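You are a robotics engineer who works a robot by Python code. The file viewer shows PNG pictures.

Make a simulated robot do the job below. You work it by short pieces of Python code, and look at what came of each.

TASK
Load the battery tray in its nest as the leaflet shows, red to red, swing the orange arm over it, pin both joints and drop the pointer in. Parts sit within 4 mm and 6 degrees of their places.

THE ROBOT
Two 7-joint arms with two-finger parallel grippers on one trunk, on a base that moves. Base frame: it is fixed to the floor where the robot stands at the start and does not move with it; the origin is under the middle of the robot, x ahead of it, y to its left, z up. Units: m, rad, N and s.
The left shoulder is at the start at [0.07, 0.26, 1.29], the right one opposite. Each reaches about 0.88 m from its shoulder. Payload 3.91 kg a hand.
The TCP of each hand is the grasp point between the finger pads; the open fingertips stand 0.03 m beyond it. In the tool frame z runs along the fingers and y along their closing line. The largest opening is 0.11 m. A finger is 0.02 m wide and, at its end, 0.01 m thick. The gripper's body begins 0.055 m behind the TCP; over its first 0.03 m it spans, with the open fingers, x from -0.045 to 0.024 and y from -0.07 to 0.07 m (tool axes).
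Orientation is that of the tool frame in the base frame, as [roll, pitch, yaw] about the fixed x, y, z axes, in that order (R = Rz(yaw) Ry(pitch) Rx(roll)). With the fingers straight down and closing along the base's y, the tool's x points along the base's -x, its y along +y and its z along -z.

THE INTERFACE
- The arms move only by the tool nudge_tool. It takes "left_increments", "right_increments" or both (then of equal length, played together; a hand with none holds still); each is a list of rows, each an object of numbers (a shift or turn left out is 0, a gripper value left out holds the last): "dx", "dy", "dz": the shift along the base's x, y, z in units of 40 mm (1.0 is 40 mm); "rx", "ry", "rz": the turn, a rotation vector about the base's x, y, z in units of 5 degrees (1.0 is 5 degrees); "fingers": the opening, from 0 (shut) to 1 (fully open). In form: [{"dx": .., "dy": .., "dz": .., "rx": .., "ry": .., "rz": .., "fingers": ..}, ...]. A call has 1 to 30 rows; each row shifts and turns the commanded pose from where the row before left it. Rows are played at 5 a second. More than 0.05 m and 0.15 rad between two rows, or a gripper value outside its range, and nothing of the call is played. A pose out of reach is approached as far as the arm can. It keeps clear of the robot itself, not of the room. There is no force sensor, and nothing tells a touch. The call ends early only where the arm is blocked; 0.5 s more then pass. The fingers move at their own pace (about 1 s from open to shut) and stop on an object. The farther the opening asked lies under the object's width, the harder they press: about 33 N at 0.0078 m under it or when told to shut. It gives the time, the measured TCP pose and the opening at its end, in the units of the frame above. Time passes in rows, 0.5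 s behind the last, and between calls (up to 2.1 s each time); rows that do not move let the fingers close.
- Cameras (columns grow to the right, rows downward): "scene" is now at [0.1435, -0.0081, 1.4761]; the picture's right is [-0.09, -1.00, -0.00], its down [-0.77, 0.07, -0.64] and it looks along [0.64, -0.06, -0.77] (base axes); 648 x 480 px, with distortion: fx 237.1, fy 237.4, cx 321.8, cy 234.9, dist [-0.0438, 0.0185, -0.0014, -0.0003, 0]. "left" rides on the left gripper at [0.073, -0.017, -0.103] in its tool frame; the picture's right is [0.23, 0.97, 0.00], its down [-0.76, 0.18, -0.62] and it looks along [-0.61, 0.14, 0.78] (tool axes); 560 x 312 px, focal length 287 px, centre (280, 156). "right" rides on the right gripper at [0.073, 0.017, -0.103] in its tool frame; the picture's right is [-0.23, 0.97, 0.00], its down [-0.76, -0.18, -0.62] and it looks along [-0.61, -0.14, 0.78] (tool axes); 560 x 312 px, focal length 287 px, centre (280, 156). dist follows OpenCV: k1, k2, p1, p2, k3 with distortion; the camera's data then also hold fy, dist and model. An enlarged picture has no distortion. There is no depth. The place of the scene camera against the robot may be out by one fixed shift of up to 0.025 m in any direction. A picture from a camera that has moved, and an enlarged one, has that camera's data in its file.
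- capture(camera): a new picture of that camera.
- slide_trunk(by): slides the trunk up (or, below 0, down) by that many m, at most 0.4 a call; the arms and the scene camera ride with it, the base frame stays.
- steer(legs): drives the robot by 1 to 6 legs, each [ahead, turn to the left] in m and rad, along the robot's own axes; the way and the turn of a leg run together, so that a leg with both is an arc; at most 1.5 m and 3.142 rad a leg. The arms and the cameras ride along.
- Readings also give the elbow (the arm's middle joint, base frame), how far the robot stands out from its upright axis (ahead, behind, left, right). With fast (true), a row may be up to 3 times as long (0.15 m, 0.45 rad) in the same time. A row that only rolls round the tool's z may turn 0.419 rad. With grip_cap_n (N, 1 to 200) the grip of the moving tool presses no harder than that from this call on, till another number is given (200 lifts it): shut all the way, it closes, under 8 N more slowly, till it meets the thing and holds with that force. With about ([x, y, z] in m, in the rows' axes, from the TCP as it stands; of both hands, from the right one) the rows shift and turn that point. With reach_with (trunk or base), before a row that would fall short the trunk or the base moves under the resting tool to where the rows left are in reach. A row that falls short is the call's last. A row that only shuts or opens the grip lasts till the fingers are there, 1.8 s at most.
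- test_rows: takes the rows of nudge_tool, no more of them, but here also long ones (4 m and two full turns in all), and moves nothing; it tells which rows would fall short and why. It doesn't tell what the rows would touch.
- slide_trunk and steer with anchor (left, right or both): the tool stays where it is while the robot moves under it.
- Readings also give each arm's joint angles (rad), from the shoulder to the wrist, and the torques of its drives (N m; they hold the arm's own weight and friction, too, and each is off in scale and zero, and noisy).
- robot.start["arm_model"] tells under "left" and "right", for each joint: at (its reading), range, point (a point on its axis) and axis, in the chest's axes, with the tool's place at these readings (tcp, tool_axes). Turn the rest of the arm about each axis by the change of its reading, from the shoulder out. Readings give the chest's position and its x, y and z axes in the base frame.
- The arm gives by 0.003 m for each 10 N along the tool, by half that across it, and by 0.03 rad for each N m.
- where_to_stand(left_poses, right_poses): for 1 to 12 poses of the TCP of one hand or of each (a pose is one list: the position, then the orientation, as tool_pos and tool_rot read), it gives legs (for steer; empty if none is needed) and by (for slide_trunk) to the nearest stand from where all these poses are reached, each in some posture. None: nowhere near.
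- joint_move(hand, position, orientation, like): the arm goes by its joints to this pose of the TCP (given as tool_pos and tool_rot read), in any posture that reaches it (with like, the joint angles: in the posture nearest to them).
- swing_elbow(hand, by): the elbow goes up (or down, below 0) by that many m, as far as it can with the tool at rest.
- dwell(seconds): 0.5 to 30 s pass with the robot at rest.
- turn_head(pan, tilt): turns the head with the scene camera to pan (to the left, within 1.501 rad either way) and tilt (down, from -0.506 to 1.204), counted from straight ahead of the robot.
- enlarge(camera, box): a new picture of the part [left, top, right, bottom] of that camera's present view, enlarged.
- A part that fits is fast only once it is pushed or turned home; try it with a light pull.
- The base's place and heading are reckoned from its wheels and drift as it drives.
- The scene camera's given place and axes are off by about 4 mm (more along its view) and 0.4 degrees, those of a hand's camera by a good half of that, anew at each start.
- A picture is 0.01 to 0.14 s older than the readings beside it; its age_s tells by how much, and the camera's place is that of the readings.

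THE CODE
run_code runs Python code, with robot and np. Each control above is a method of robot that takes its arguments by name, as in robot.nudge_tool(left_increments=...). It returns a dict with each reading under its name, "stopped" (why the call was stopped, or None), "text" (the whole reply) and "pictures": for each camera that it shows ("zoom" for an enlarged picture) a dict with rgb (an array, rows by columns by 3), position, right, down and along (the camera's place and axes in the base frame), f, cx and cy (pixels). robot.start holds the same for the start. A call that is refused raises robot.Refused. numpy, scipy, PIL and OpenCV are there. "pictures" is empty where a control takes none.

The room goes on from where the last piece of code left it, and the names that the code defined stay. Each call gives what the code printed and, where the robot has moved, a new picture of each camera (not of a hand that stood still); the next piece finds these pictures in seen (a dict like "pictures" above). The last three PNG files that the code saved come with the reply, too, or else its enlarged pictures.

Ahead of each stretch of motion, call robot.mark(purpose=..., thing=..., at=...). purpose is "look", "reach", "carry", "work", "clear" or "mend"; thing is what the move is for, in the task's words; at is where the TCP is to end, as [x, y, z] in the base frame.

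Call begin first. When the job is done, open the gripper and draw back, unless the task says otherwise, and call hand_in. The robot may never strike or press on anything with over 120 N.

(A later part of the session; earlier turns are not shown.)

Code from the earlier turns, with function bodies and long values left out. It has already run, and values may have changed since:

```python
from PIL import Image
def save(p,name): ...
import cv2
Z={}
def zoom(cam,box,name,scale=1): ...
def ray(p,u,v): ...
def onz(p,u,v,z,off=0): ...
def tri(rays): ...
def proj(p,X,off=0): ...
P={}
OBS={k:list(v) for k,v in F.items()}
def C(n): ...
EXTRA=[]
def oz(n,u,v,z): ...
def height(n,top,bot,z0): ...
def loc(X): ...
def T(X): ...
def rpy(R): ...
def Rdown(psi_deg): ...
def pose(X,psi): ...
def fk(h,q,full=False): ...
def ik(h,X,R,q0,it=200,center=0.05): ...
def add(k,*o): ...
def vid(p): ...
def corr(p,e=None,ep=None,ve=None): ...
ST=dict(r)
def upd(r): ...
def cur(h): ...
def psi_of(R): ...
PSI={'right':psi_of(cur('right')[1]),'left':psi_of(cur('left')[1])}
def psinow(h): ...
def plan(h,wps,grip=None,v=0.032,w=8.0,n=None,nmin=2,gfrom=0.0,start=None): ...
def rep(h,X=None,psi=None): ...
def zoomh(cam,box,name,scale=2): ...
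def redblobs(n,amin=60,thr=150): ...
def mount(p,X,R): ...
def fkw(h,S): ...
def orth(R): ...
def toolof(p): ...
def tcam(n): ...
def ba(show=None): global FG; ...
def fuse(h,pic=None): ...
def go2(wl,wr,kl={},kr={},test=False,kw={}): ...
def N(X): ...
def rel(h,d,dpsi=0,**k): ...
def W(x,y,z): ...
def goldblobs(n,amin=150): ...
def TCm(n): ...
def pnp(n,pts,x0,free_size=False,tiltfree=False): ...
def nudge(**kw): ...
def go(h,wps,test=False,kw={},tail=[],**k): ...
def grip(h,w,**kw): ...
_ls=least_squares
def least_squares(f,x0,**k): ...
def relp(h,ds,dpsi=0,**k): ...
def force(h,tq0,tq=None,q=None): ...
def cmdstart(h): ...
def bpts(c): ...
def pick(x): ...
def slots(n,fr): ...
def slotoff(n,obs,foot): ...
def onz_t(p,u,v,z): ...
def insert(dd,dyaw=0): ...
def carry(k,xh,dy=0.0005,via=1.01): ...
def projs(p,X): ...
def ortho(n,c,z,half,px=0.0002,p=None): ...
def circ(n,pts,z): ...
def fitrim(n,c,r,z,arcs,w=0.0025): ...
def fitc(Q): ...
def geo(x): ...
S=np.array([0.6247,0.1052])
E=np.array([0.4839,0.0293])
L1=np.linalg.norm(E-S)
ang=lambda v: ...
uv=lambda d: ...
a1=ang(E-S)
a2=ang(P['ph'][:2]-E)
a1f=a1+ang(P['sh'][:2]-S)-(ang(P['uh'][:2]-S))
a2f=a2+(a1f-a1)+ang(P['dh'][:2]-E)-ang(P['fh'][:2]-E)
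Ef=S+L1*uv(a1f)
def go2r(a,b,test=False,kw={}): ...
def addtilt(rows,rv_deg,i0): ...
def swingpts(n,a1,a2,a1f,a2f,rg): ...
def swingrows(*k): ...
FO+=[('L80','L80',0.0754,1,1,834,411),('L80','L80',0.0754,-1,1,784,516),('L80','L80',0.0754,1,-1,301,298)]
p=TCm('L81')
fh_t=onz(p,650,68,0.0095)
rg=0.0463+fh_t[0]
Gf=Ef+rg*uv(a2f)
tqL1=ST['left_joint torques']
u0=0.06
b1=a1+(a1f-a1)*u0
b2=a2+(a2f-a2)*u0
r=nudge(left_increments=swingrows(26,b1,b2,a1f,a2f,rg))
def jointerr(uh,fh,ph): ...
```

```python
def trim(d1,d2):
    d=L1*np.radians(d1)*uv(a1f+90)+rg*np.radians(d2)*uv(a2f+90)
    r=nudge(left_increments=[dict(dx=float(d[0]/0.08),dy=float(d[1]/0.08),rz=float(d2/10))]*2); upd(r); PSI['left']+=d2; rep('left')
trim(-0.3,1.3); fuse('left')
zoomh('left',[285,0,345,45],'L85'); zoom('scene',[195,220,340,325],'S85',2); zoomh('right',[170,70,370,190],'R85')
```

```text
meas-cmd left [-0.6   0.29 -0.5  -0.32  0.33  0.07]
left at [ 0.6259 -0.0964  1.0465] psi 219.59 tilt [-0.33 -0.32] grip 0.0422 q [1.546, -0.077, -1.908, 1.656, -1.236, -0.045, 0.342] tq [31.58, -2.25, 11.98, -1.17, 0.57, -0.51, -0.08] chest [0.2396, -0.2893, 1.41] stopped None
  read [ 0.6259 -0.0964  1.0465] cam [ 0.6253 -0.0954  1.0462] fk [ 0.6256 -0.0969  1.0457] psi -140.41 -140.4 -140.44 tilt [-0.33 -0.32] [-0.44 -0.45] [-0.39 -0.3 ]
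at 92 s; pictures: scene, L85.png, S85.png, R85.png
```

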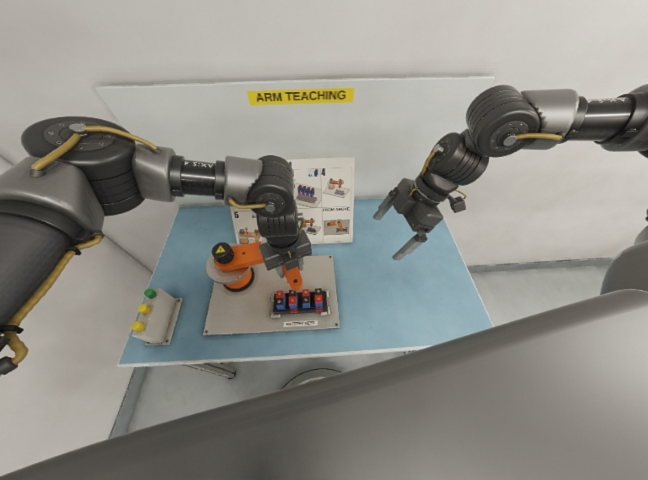

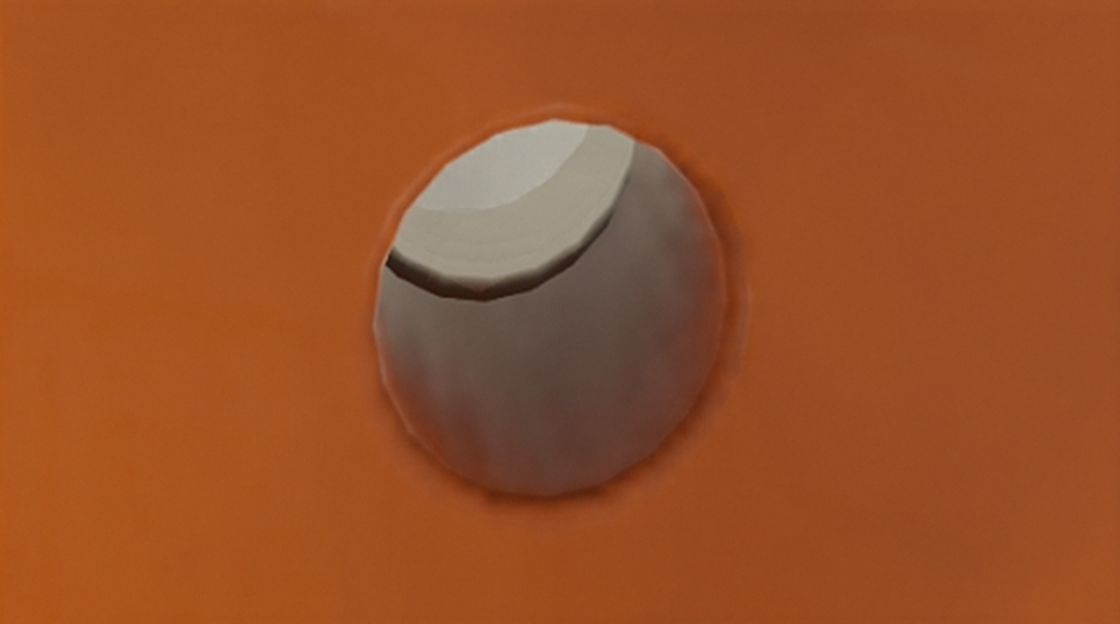

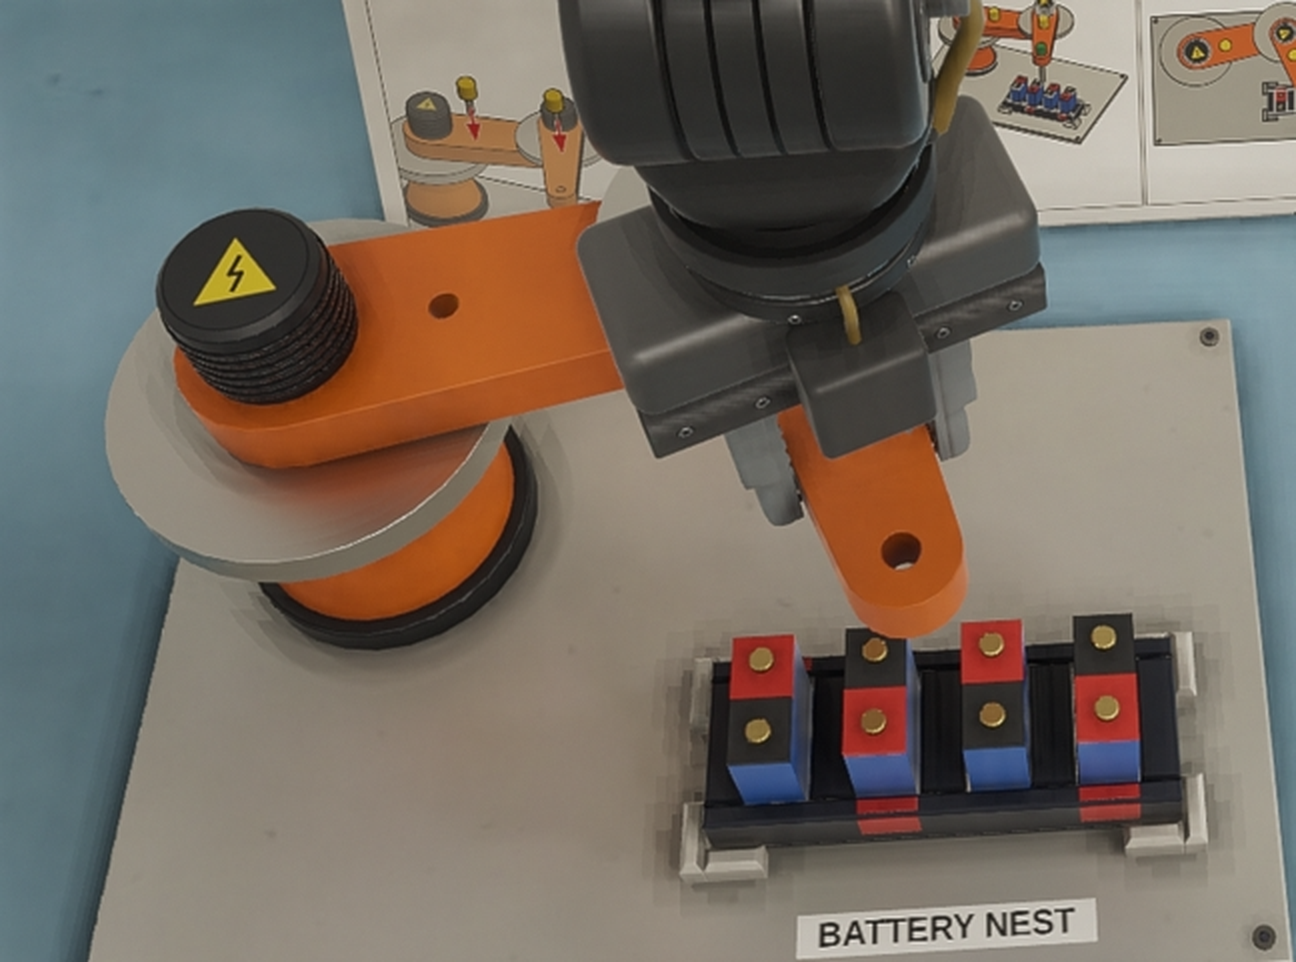

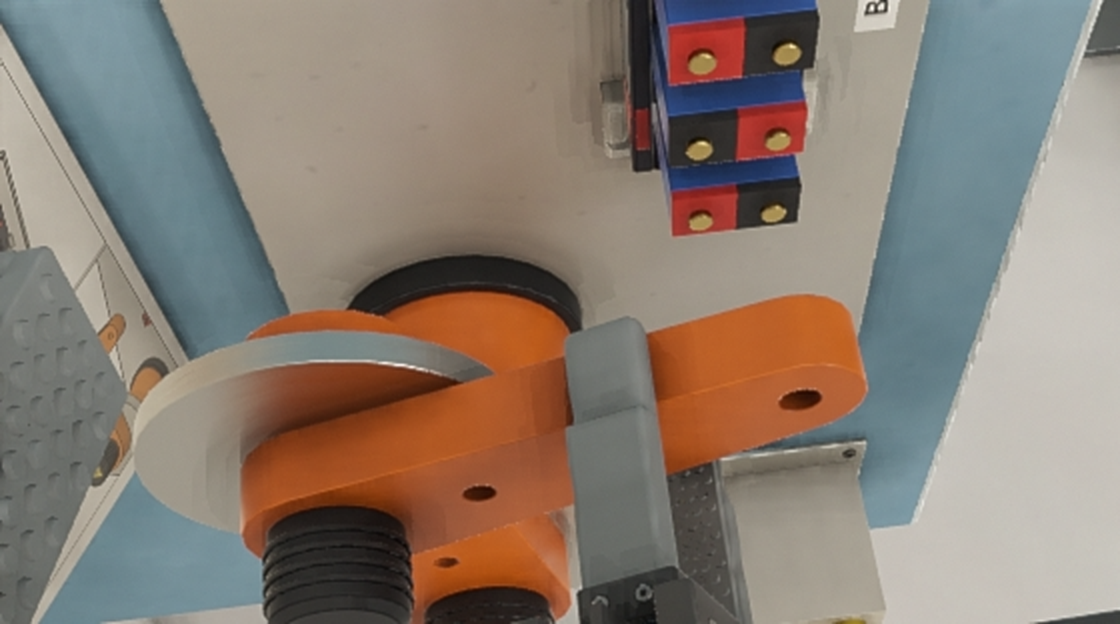

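```python
zoom('scene',[120,280,190,350],'S86',2)
def headmask(n,col):
    hsv=cv2.cvtColor(cv2.GaussianBlur(Z[n]['rgb'],(3,3),0),cv2.COLOR_RGB2HSV).astype(int)
    m=((hsv[...,0]>=21)&(hsv[...,0]<=34)&(hsv[...,1]>125)&(hsv[...,2]>50)) if col=='y' else ((hsv[...,0]>=55)&(hsv[...,0]<=85)&(hsv[...,1]>95)&(hsv[...,2]>25))
    return cv2.morphologyEx(m.astype(np.uint8),cv2.MORPH_OPEN,np.ones((5,5),np.uint8))
def heads(n,col,amin=800):
    k,lab,st,ce=cv2.connectedComponentsWithStats(headmask(n,col)); out=[]
    for i in range(1,k):
        if st[i,4]>amin:
            c=max(cv2.findContours((lab==i).astype(np.uint8),cv2.RETR_EXTERNAL,cv2.CHAIN_APPROX_NONE)[0],key=len)[:,0]+0.5
            out.append((ce[i]+.5,st[i,4],c))
    return out
def support(c,K=24):
    A=np.radians(np.arange(K)*360/K); D=np.c_[np.cos(A),np.sin(A)]; return D,(c@D.T).max(0)+0.5
def cylpts(x,r,h,ch=0.001):
    A=np.radians(np.arange(0,360,5)); U=np.c_[np.cos(A),np.sin(A),0*A]
    return np.vstack([x+U*r-[0,0,h-ch*0.5],x+U*(r-ch*0.5)-[0,0,h],x+U*r-[0,0,ch],x+U*(r-ch)])
def cylfit(obs,x0,r0=0.011,h0=0.02):
    def f(x):
        out=[]
        for p,c in obs:
            D,s=support(c); u,v=projs(p,cylpts(x[:3],x[3],x[4])); out.append((np.c_[u,v]@D.T).max(0)-s)
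        return np.concatenate(out)
    s=_ls(f,np.r_[x0,r0,h0],x_scale=0.001,loss='soft_l1'); return s.x,np.abs(s.fun).max()
guess={'y1':[0.396,0.252,0.972],'y2':[0.438,0.266,0.972],'g':[0.48,0.28,0.972]}; HD={}
for k,g in guess.items():
    obs=[]
    for n in ('L71','L11','S86','L3'):
        hs=heads(n,k[0]); p=C(n); q=proj(p,np.array(g)-[0,0,0.01])
        hs=[h for h in hs if np.linalg.norm(h[0]-q)<45]
        if hs: obs.append((p,hs[0][2]))
    HD[k],e=cylfit(obs,g); print(k,len(obs),HD[k],e)
```

```text
y1 4 [0.393  0.2503 0.9746 0.0107 0.023 ] 1.3207517954078867
y2 4 [0.4358 0.2644 0.9746 0.0106 0.023 ] 5.428453893096048
g 3 [0.4786 0.2791 0.9742 0.0102 0.0235] 5.599344532801126
at 92 s; pictures: S86.png
```

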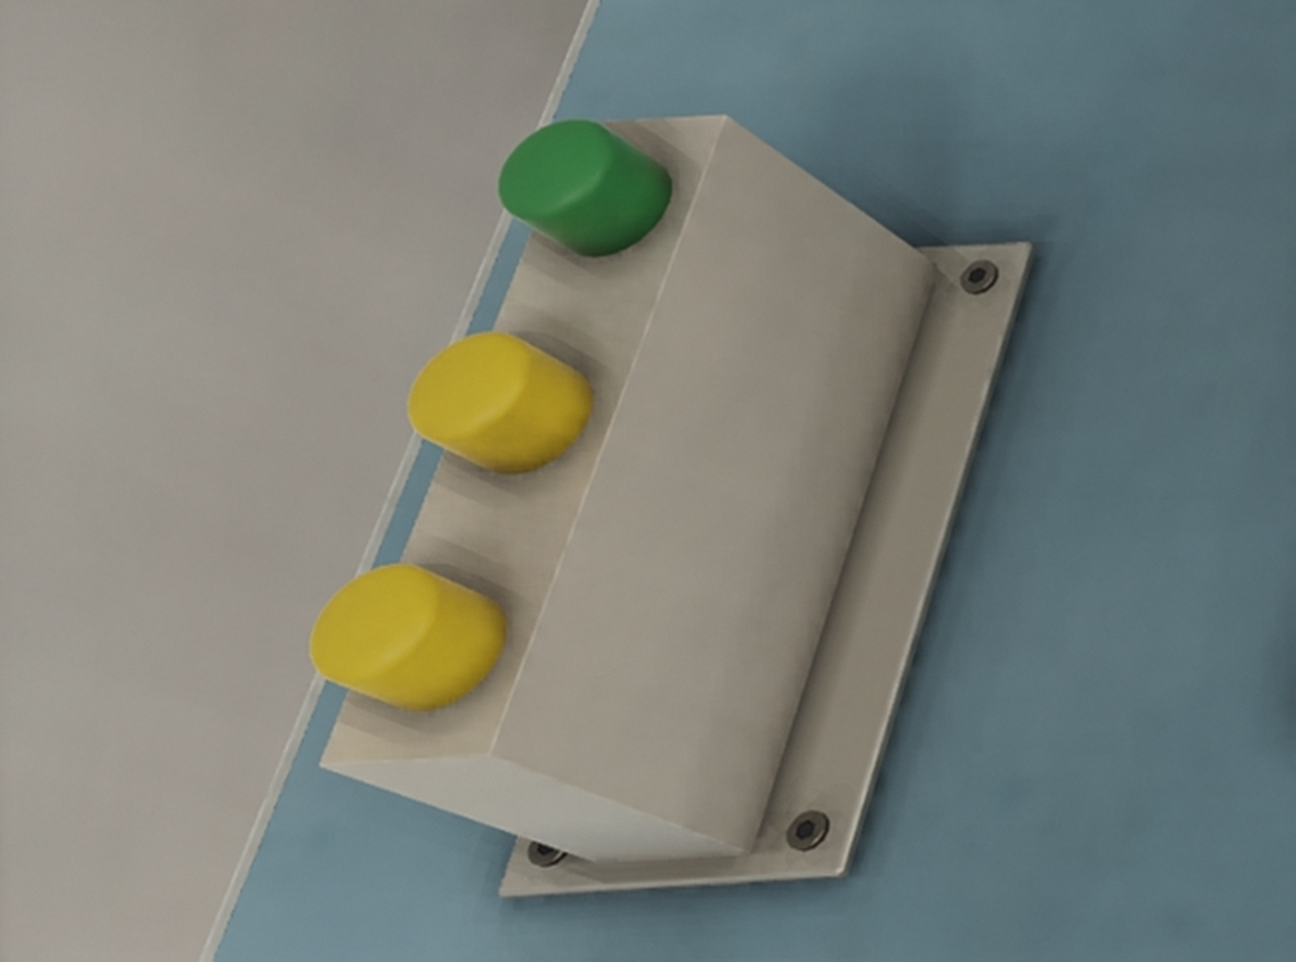

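```python
robot.mark(purpose='clear',thing='orange arm',at=[0.626,-0.096,1.09])
grip('left',0.062); fuse('left')
X0=cur('left')[0]; p0=psinow('left'); tg=HD['y2'][:3]; p1=180.
wp=[(np.r_[X0[:2],1.08],p0),(np.r_[X0[:2]*0.8+tg[:2]*0.2,1.105],p0*0.85+p1*0.15),(np.r_[X0[:2]*0.2+tg[:2]*0.8,1.085],p0*0.15+p1*0.85),(np.r_[tg[:2],1.025],p1)]
t=robot.test_rows(left_increments=plan('left',wp+[(np.r_[tg[:2],0.985],p1)]))['text']; print(t)
if 'every row' in t:
    robot.mark(purpose='reach',thing='yellow pin',at=[float(tg[0]),float(tg[1]),0.985])
    r=go('left',wp,grip=0.045,gfrom=0.4); fuse('left')
    zoomh('left',[170,0,390,190],'L90'); zoom('scene',[195,220,340,325],'S90',2); zoomh('right',[170,70,370,190],'R90')
```

```text
meas-cmd left [-1.6   0.09  2.1   0.22 -0.04 -0.22]
left at [ 0.6249 -0.0966  1.0491] psi 219.30 tilt [0.04 0.22] grip 0.0624 q [1.55, -0.079, -1.909, 1.66, -1.241, -0.051, 0.344] tq [26.48, -1.21, 8.34, -1.27, 0.27, -0.17, 0.17] chest [0.2387, -0.2895, 1.4106] stopped None
  read [ 0.6249 -0.0966  1.0491] cam [ 0.6267 -0.0963  1.0487] fk [ 0.6254 -0.0957  1.0478] psi -140.7 -140.74 -140.67 tilt [0.04 0.22] [0.05 0.  ] [-0.02  0.25]
every row is in reach
  meas-cmd left [ 0.51  1.03  0.88  0.01  0.28 -0.34]
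left at [0.437  0.2652 1.024 ] psi 179.89 tilt [-0.4  -0.09] grip 0.0452 q [1.625, 0.925, -2.149, 1.902, -1.058, -0.129, -1.147] tq [22.98, -1.62, 7.62, -0.3, 0.08, -0.16, 0.29] chest [0.2394, -0.2894, 1.4117] stopped None
  err mm [ 1.2  0.8 -1. ] dpsi -0.11
  read [0.437  0.2652 1.024 ] cam [0.4372 0.2653 1.0236] fk [0.4364 0.2643 1.0231] psi 179.89 179.96 179.85 tilt [-0.4  -0.09] [-0.4 -0.2] [-0.53 -0.15]
at 97 s; pictures: scene, left, L90.png, S90.png, R90.png
```

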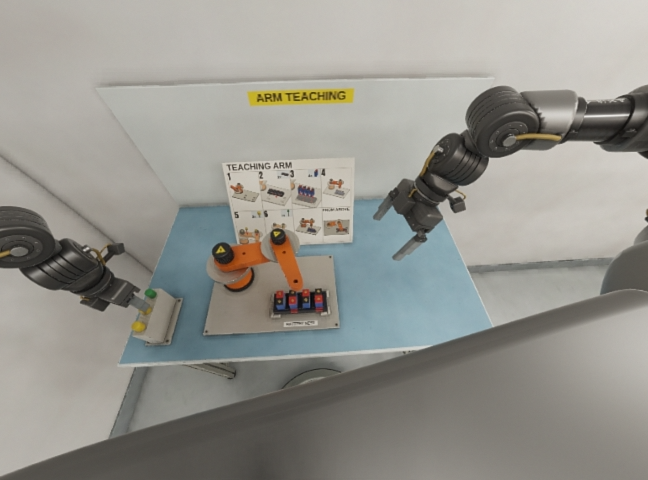

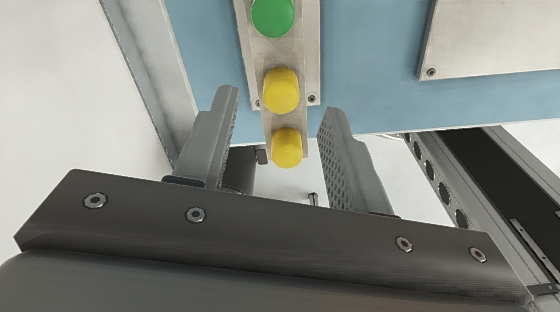

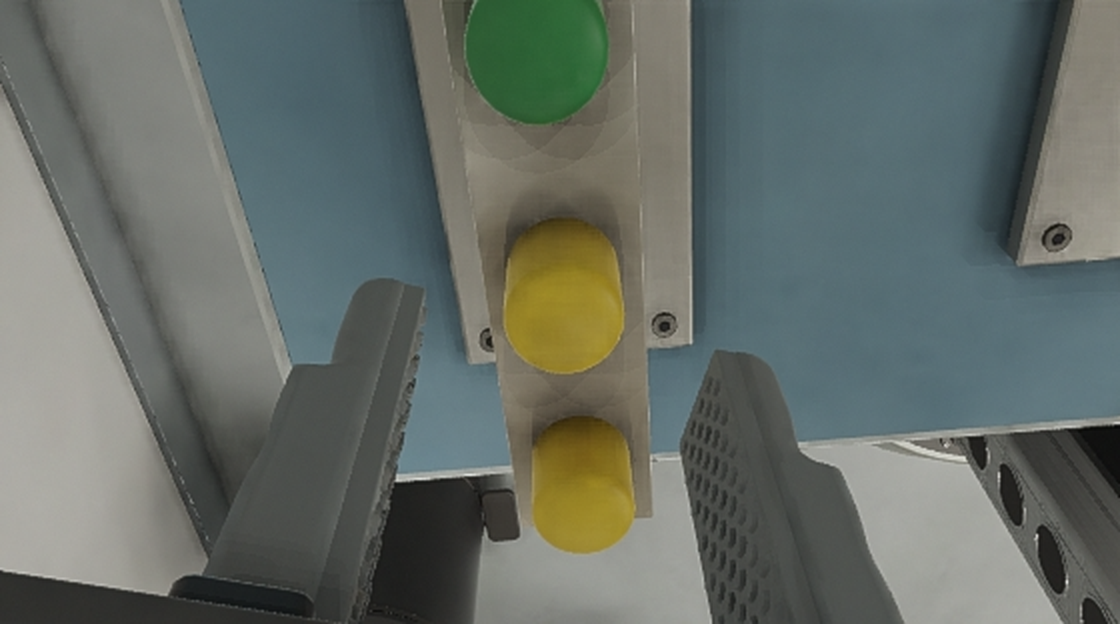

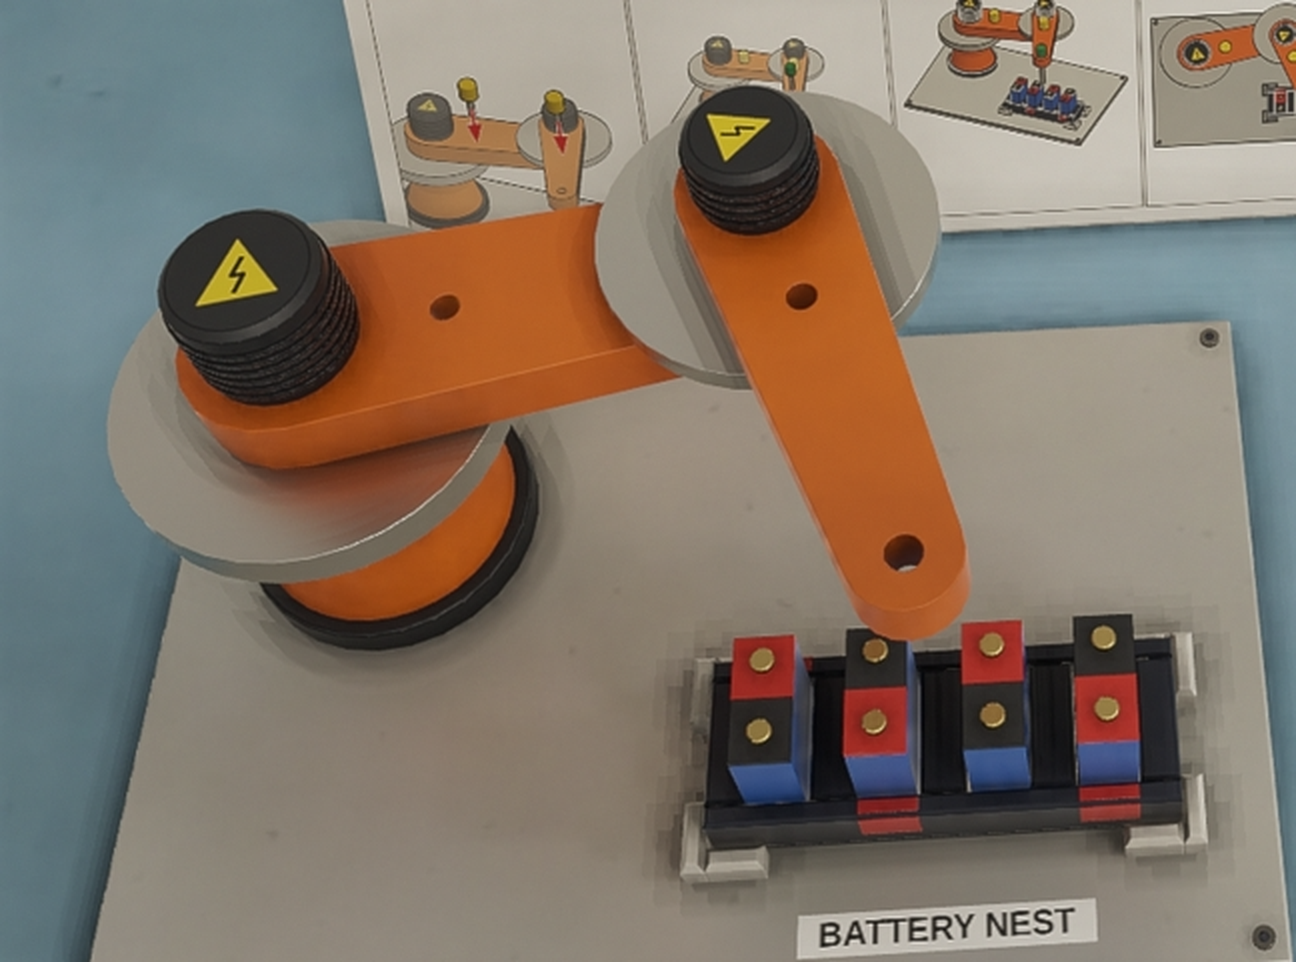

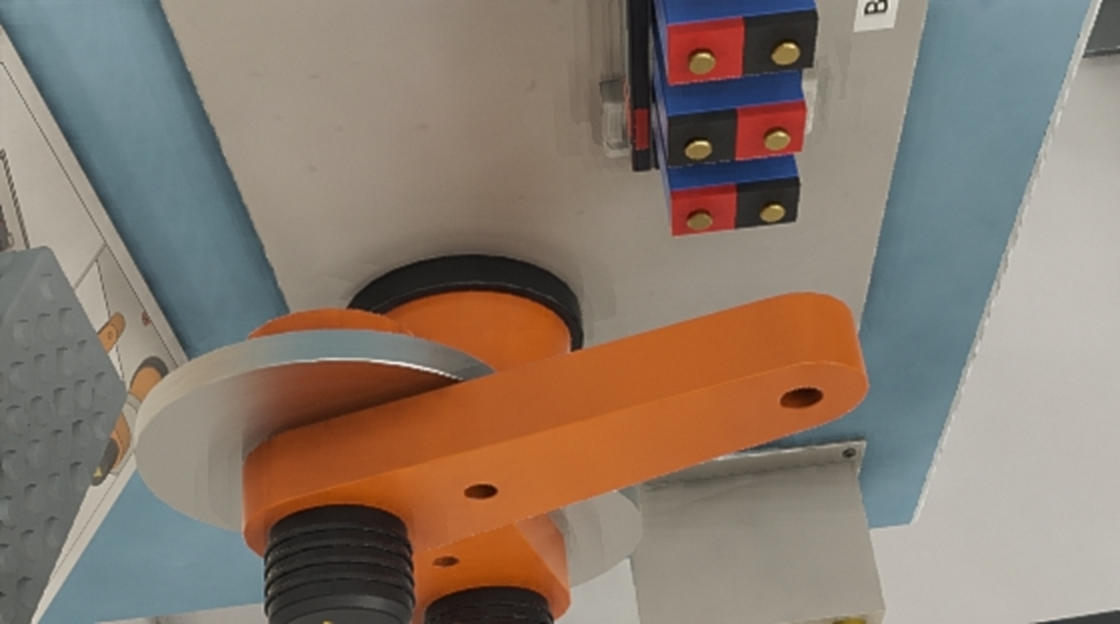

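```python
add('ss1',('L90',664,325));add('FL',('L90',1057,237));add('k2',('L90',652,517));add('k2',('S86',493,754));add('k3',('S86',319,766));add('ss1',('S86',808,831));add('ss2',('S86',979,277));add('k1',('S86',726,116))
add('FR',('S90',1263,937));add('BR',('S90',1209,338));add('lTL',('S90',797,917));add('lTR',('S90',1096,898));add('f1b',('S90',762,660),('R90',699,220));add('f1f',('S90',758,731),('R90',772,212));add('f4f',('S90',1107,708));add('ss1',('R90',849,453))
OBS['uh3']=[('S90',445,307),('R90',446,561)];OBS['ph3']=[('S90',903,553),('R90',801,397)];OBS['fh3']=[('S90',802,296),('R90',481,491)]
EXTRA.append(lambda PP:np.array([PP['uh3'][2]-PP['uh'][2],PP['ph3'][2]-PP['ph'][2],PP['fh3'][2]-PP['fh'][2]])/0.0002)
FO+=[('L90','L90',0.0452,1,1,715,350),('L90','L90',0.0452,-1,1,680,448),('L90','L90',0.0452,1,-1,427,287)]
ba(show=['uh3','ph3','fh3','sh','k2'])
jointerr(P['uh3'],P['fh3'],P['ph3'])
def headtool(n,col,z,near,r=0.0107,h=0.023):
    p=TCm(n); hs=heads(n,col); c=min(hs,key=lambda t:np.linalg.norm(t[0]-near))[2]; D,s=support(c)
    def f(x,zz=None):
        u,v=projs(p,cylpts(np.zeros(3),r,h)*[1,1,-1]+np.r_[x[:2],x[2] if zz is None else zz]); return (np.c_[u,v]@D.T).max(0)-s
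    s1=_ls(f,[0,0,z],x_scale=0.001); s2=_ls(lambda x:f(x,z),[0,0],x_scale=0.001)
    print('free',s1.x,np.abs(s1.fun).max().round(1),'fixed z',s2.x,z,np.abs(s2.fun).max().round(1)); return s1.x,s2.x
X,R=toolof(corr(Z['L90'],np.zeros(6))); print(X,R.T@(HD['y2'][:3]-X))
headtool('L90','y',X[2]-0.9746,(564,295))
```

```text
rms 0.44028257988070224 epoch [-0.0064  0.0009 -0.0001  0.0075] fg [0.0096 0.0297 0.0006] fres [0.6 0.9 0.4 0.3 1.2 0.9 1.2 0.4 0.8 0.1 1.7 0.5 0.7 1.2 0.2 1.  0.3 0.9 1.1 1.4 0.2 1.1 0.5 1.3 1.3]
scene [ 0.008   0.0072 -0.0037  0.007  -0.0033 -0.0033] [0.0009 0.0009 0.001  0.0011 0.0011 0.0009]
scene0 [ 0.0103  0.0046 -0.0017  0.0075 -0.0034 -0.0034] [0.0015 0.0014 0.0014 0.0014 0.0016 0.0015]
left [-0.0008 -0.0005 -0.0031  0.004   0.0048  0.0067] [0.0002 0.0005 0.0007 0.0011 0.0011 0.001 ]
right [ 0.0008 -0.0008  0.0006  0.0012  0.0007 -0.    ] [0.0002 0.0005 0.0007 0.0009 0.001  0.0009]
sh [0.6499 0.0598 0.9746] [0.0005 0.0006 0.0011] [0.7, 0.9, 0.6, 0.5, 0.1, 0.9, 0.4]
k2 [0.3794 0.229  0.9527] [0.0006 0.0006 0.0009] [1.0, 0.8, 0.9, 0.5, 2.5]
uh3 [0.6497 0.0594 1.003 ] [0.0005 0.0007 0.0009] [0.1, 0.2]
ph3 [ 0.5916 -0.122   1.0365] [0.0004 0.0005 0.0008] [0.2, 0.3]
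fh3 [ 0.6654 -0.064   1.0367] [0.0005 0.0005 0.0008] [0.1, 0.2]
shoulder err deg -0.04022423299454658 mm [-0.1281 -0.3461] | elbow err deg 0.013878997460210485 0.16592874141053926 | from tip 0.14114317405785926 -0.050091513637482876
[0.4366 0.2651 1.0234] [-0.0004  0.0006  0.0488]
free [-0.      0.0008  0.0475] 0.8 fixed z [-0.0006  0.0009] 0.048756873427580616 1.3
at 97 s; pictures: none, as the robot has not moved
```

```python
X,R=cur('left'); d=R@np.array([-0.0003,0.0008,0.0382])
r=relp('left',[d*[1,1,0.5],d],v=0.018)
r=grip('left',0); fuse('left')
zoomh('left',[170,0,390,190],'L91')
hx,_=headtool('L91','y',0.010,(564,400))
```

```text
meas-cmd left [ 0.    0.13  0.47  0.01  0.28 -0.34]
left at [0.4359 0.2634 0.9854] psi 179.89 tilt [-0.4  -0.09] grip 0.0452 q [1.531, 0.897, -2.152, 1.834, -0.984, -0.171, -1.185] tq [21.87, -0.72, 7.1, -0.44, 0.24, -0.16, 0.17] chest [0.2393, -0.2892, 1.4118] stopped None
  err mm [-0.6 -0.9 -0.2] dpsi -0.02
  meas-cmd left [-0.1  -1.17 -1.03 -0.04  0.28 -0.22]
left at [0.4358 0.2621 0.9839] psi 180.00 tilt [-0.4  -0.15] grip 0.0206 q [1.529, 0.899, -2.152, 1.834, -0.986, -0.171, -1.187] tq [21.88, -1.42, 7.35, -0.68, 0.3, -0.04, 0.15] chest [0.2392, -0.2893, 1.4117] stopped None
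  read [0.4358 0.2621 0.9839] cam [0.4359 0.2635 0.986 ] fk [0.4359 0.2632 0.9849] psi -180.0 -179.99 179.97 tilt [-0.4  -0.15] [-0.41 -0.18] [-0.47 -0.11]
free [0.0005 0.0004 0.0102] 6.1 fixed z [0.0006 0.0003] 0.01 6.2
at 100 s; pictures: scene, left, L91.png
```

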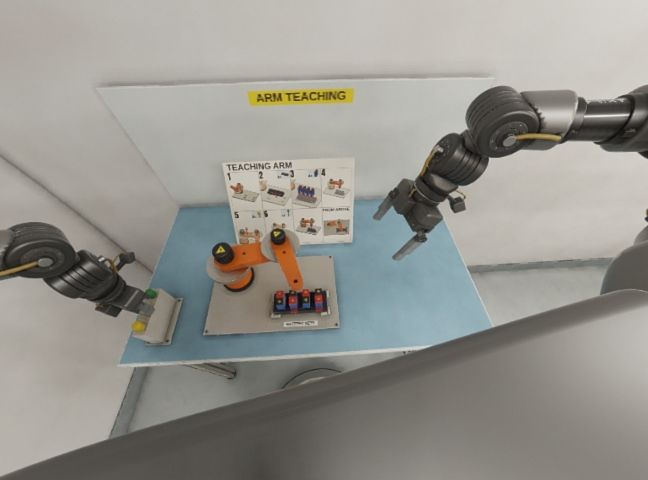

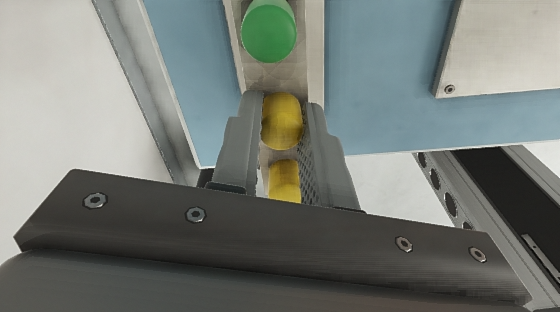

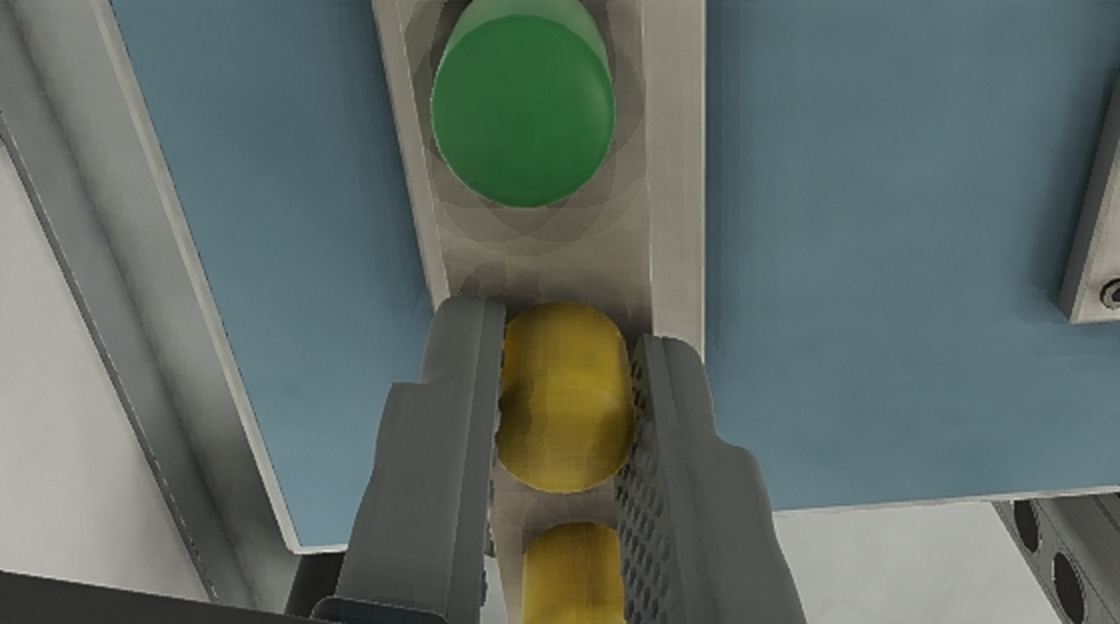

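```python
X0=cur('left')[0]; p0=psinow('left'); tg=P['uh3'].copy(); p1=128.
wp=[(np.r_[X0[:2],1.02],p0),(np.r_[X0[:2],1.05],p0),(np.r_[X0[:2]*0.8+tg[:2]*0.2-[0.005,0.005],1.12],p0*0.8+p1*0.2),(np.r_[X0[:2]*0.25+tg[:2]*0.75-[0.02,0.02],1.145],p0*0.15+p1*0.85),(np.r_[tg[:2],1.12],p1),(np.r_[tg[:2],1.098],p1)]
t=robot.test_rows(left_increments=plan('left',wp+[(np.r_[tg[:2],1.036],p1)],v=0.028))['text']; print(t)
if 'every row' in t:
    robot.mark(purpose='carry',thing='yellow pin',at=[float(tg[0]),float(tg[1]),1.036])
    r=go('left',wp,v=0.028); fuse('left')
    zoomh('left',[210,30,350,160],'L92'); zoom('scene',[205,215,285,290],'S92',2); zoomh('right',[200,130,320,205],'R92')
```

```text
every row is in reach
  meas-cmd left [-0.68  1.28  0.11  0.19 -0.21 -0.31]
left at [0.6491 0.0612 1.0981] psi 127.92 tilt [ 0.43 -0.03] grip 0.0206 q [1.717, 0.204, -2.011, 1.628, -1.148, 0.115, -1.566] tq [31.07, -0.73, 8.29, -2.07, 0.16, -0.15, 0.26] chest [0.2394, -0.2896, 1.4118] stopped None
  err mm [-0.6  1.8  0.1] dpsi -0.08
  read [0.6491 0.0612 1.0981] cam [0.6495 0.0613 1.0978] fk [0.65   0.0595 1.0971] psi 127.92 127.96 128.01 tilt [ 0.43 -0.03] [ 0.38 -0.07] [ 0.42 -0.05]
at 104 s; pictures: scene, left, L92.png, S92.png, R92.png
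```

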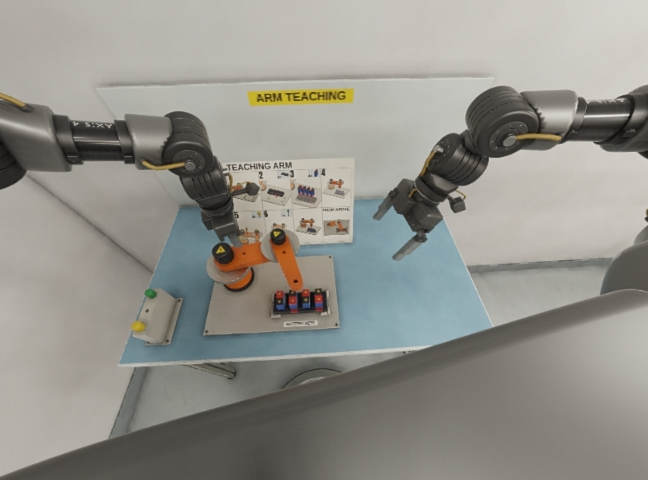

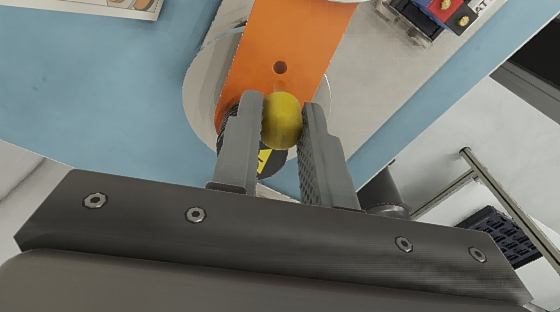

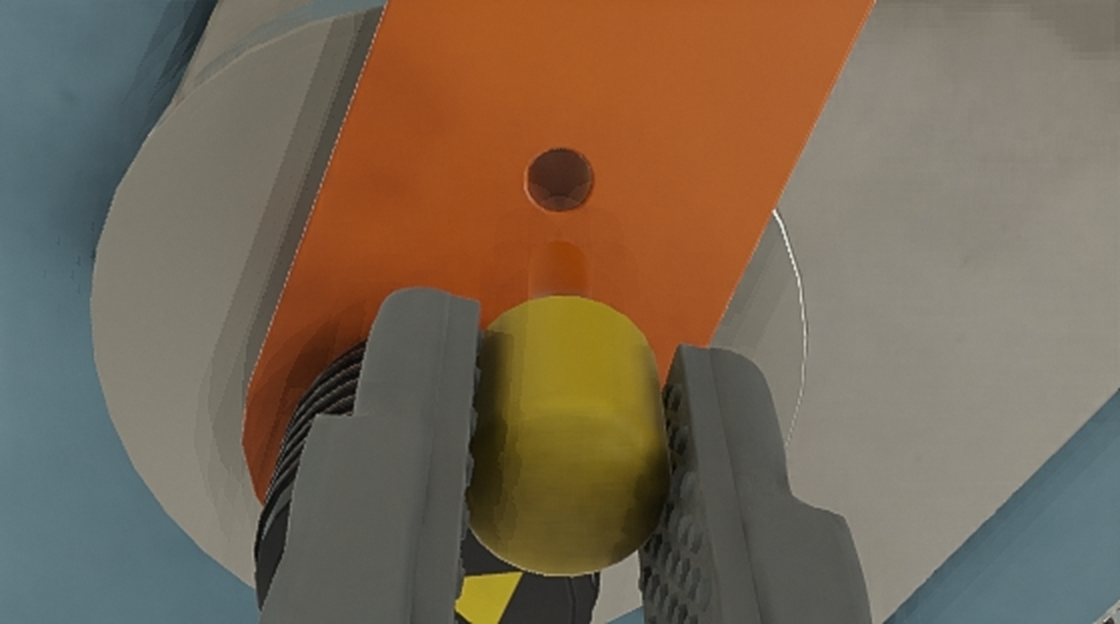

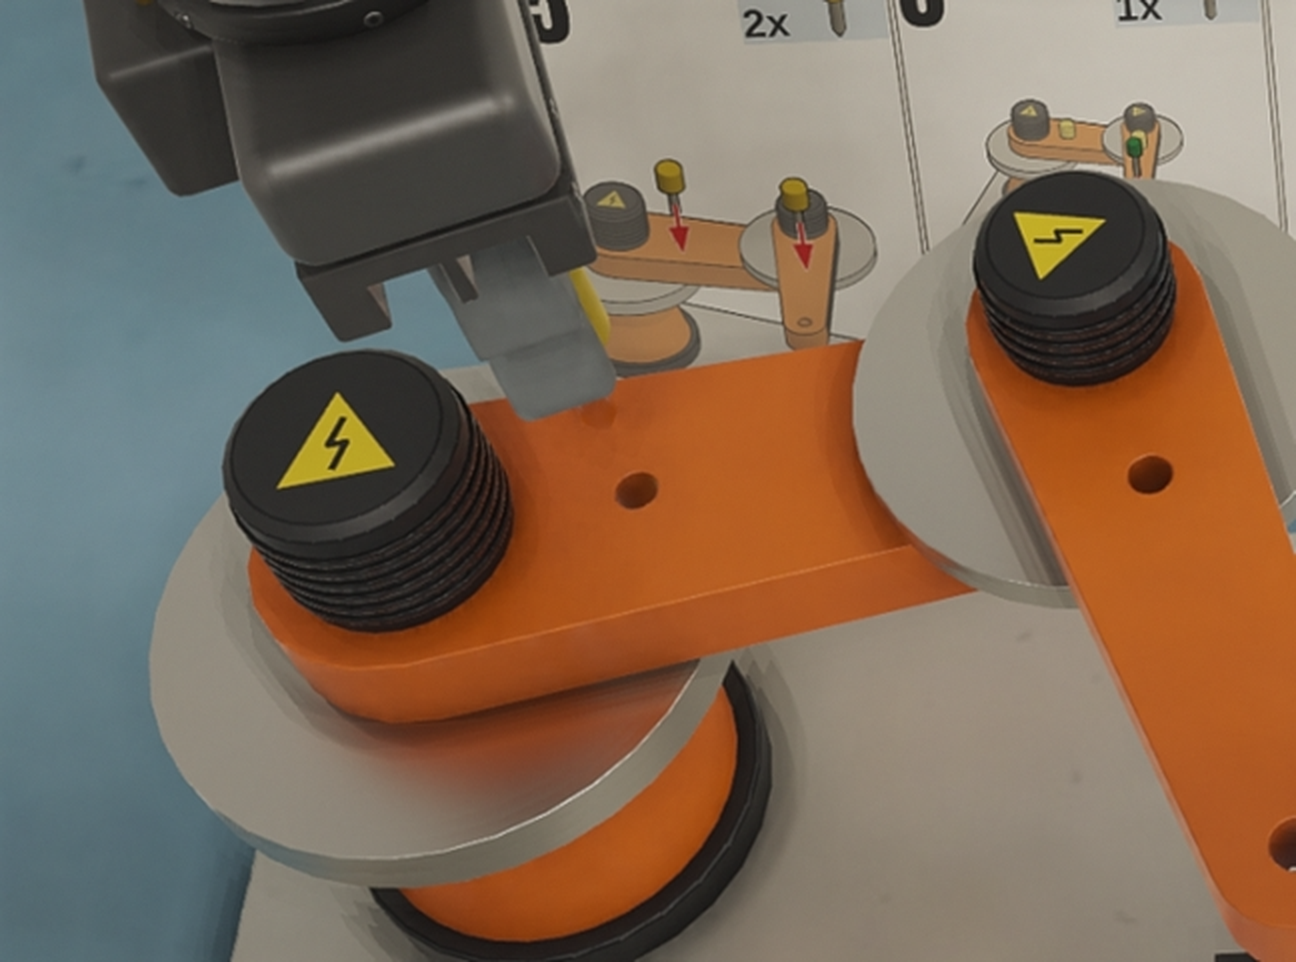

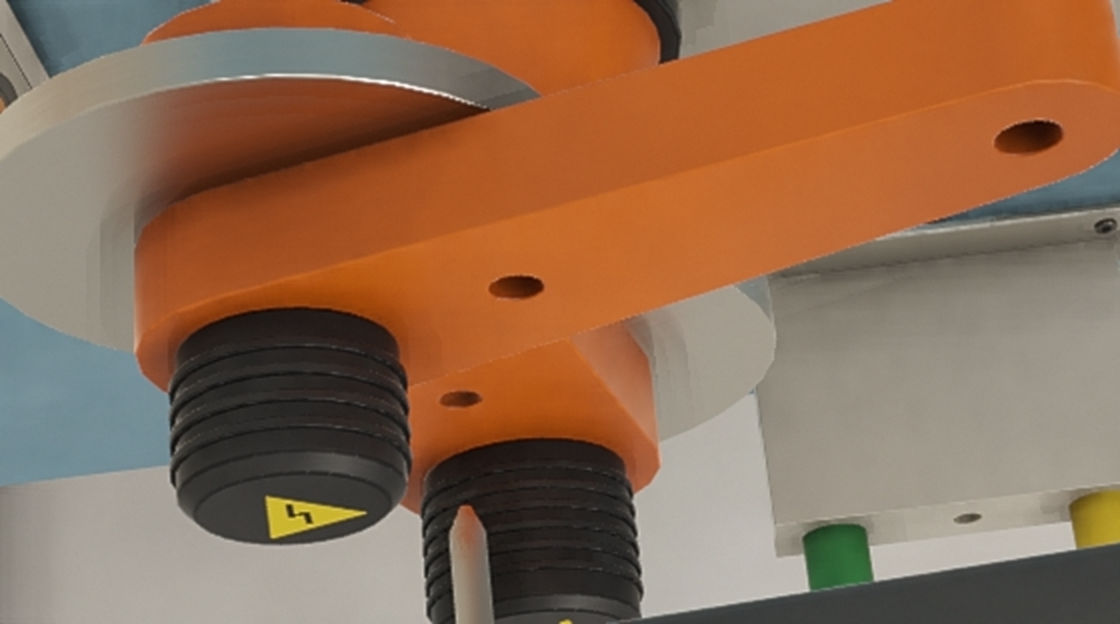

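```python
def relpt(hole,H,tips):
    rays=[]
    for n,(u,v) in tips.items():
        o,d=ray(C(n),*hole[n]); sh=(H-o)-d*((H-o)@d); o2,d2=ray(C(n),u,v); rays.append((o2+sh,d2)); print(n,'view shift',(sh*1000).round(1))
    X,e=tri(rays); print('tip - hole mm',((X-H)*1000).round(2),e); return X-H
hole={'L92':(559,180),'S92':(637,490),'R92':(461,399)}
relpt(hole,P['uh3'],{'L92':(562,240),'S92':(606,427),'R92':(466,505)})
relpt(hole,P['uh3'],{'S92':(606,427),'R92':(466,505)})
X,R=cur('left'); p=TCm('L92'); z=X[2]-1.003
print('hole in tool',onz(p,559,180,z),R@onz(p,559,180,z),'dia',np.linalg.norm(onz(p,525,180,z)-onz(p,594,180,z)))
headtool('L92','y',0.010,(564,430))
print('shaft dia',np.linalg.norm(onz(p,531,275,0.065)-onz(p,593,275,0.065)),onz(p,562,275,0.065))
im=Z['L92']['rgb'][130:330,460:660].astype(float); im=(im-im.mean((0,1)))*3+128; Image.fromarray(np.clip(im,0,255).astype('u1')).resize((800,800),Image.LANCZOS).save('t.png')
```

```text
L92 view shift [-0.4 -1.6 -0.3]
S92 view shift [-0.2  0.  -0.1]
R92 view shift [ 0.  -0.2 -0.5]
tip - hole mm [ 0.69 -0.57 25.79] [0.0008, 0.0007, 0.0001]
S92 view shift [-0.2  0.  -0.1]
R92 view shift [ 0.  -0.2 -0.5]
tip - hole mm [ 0.55  0.24 25.59] [0.0, 0.0]
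hole in tool [0.     0.0002 0.0949] [ 0.0006 -0.0002 -0.0949] dia 0.01027201337686103
free [-0.0013  0.0006  0.0134] 12.5 fixed z [0.0006 0.0002] 0.01 15.8
shaft dia 0.008209059007341705 [-0.0012  0.0007  0.065 ]
at 104 s; pictures: t.png
```

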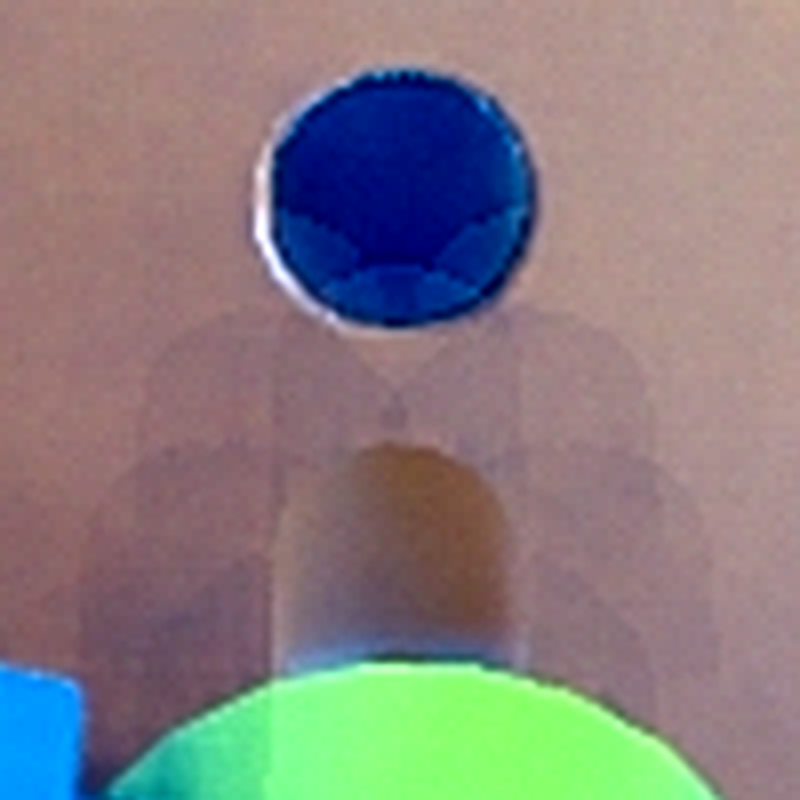

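```python
def pinin(dxy,gap,length,first=0.016):
    X,R=cur('left'); tq0=ST['left_joint torques']; d=np.r_[dxy,0]
    relp('left',[d+[0,0,-gap*0.5],d+[0,0,-gap-first]],v=0.014); f=force('left',tq0); lag=cur('left')[0][2]-(X[2]-gap-first); print('force',f,'lag',lag)
    if lag>0.003 or f[2]>9: print('HOLD'); return False
    relp('left',[[0,0,-(length-first)-0.001]],v=0.01); print('force',force('left',tq0),'lag',cur('left')[0][2]-(X[2]-gap-length-0.001)); fuse('left'); return True
ok=pinin([-0.0006,-0.0001],0.0257,0.0363)
zoomh('left',[210,30,350,160],'L93'); zoom('scene',[205,215,285,290],'S93',2); zoomh('right',[200,130,320,205],'R93')
```

```text
meas-cmd left [-0.68 -0.72 -1.19  0.19 -0.21 -0.2 ]
left at [0.6485 0.0591 1.0551] psi 128.03 tilt [ 0.43 -0.03] grip 0.0206 q [1.641, 0.19, -2.044, 1.58, -1.107, 0.059, -1.595] tq [30.16, -1.53, 7.92, -2.13, 0.32, -0.14, 0.18] chest [0.2394, -0.2894, 1.4118] stopped None
  err mm [-0.2 -2.1 -1.1] dpsi 0.07
force [-0.9  0.8  2.6] lag -0.0011273582334392351
  meas-cmd left [-1.38  1.28 -0.49  0.19 -0.21 -0.31]
left at [0.6478 0.0611 1.0345] psi 127.92 tilt [ 0.43 -0.03] grip 0.0206 q [1.602, 0.182, -2.059, 1.546, -1.084, 0.037, -1.616] tq [30.39, -1.07, 8.03, -1.51, 0.21, -0.16, 0.28] chest [0.2394, -0.2894, 1.4118] stopped None
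  err mm [-0.7  2.   0.7] dpsi -0.11
force [0.8 0.7 0.8] lag -0.00042735823343931223
  read [0.6478 0.0611 1.0345] cam [0.6493 0.0606 1.0351] fk [0.6494 0.0602 1.0355] psi 127.92 128.07 128.08 tilt [ 0.43 -0.03] [ 0.35 -0.03] [ 0.41 -0.02]
at 107 s; pictures: scene, left, L93.png, S93.png, R93.png
```

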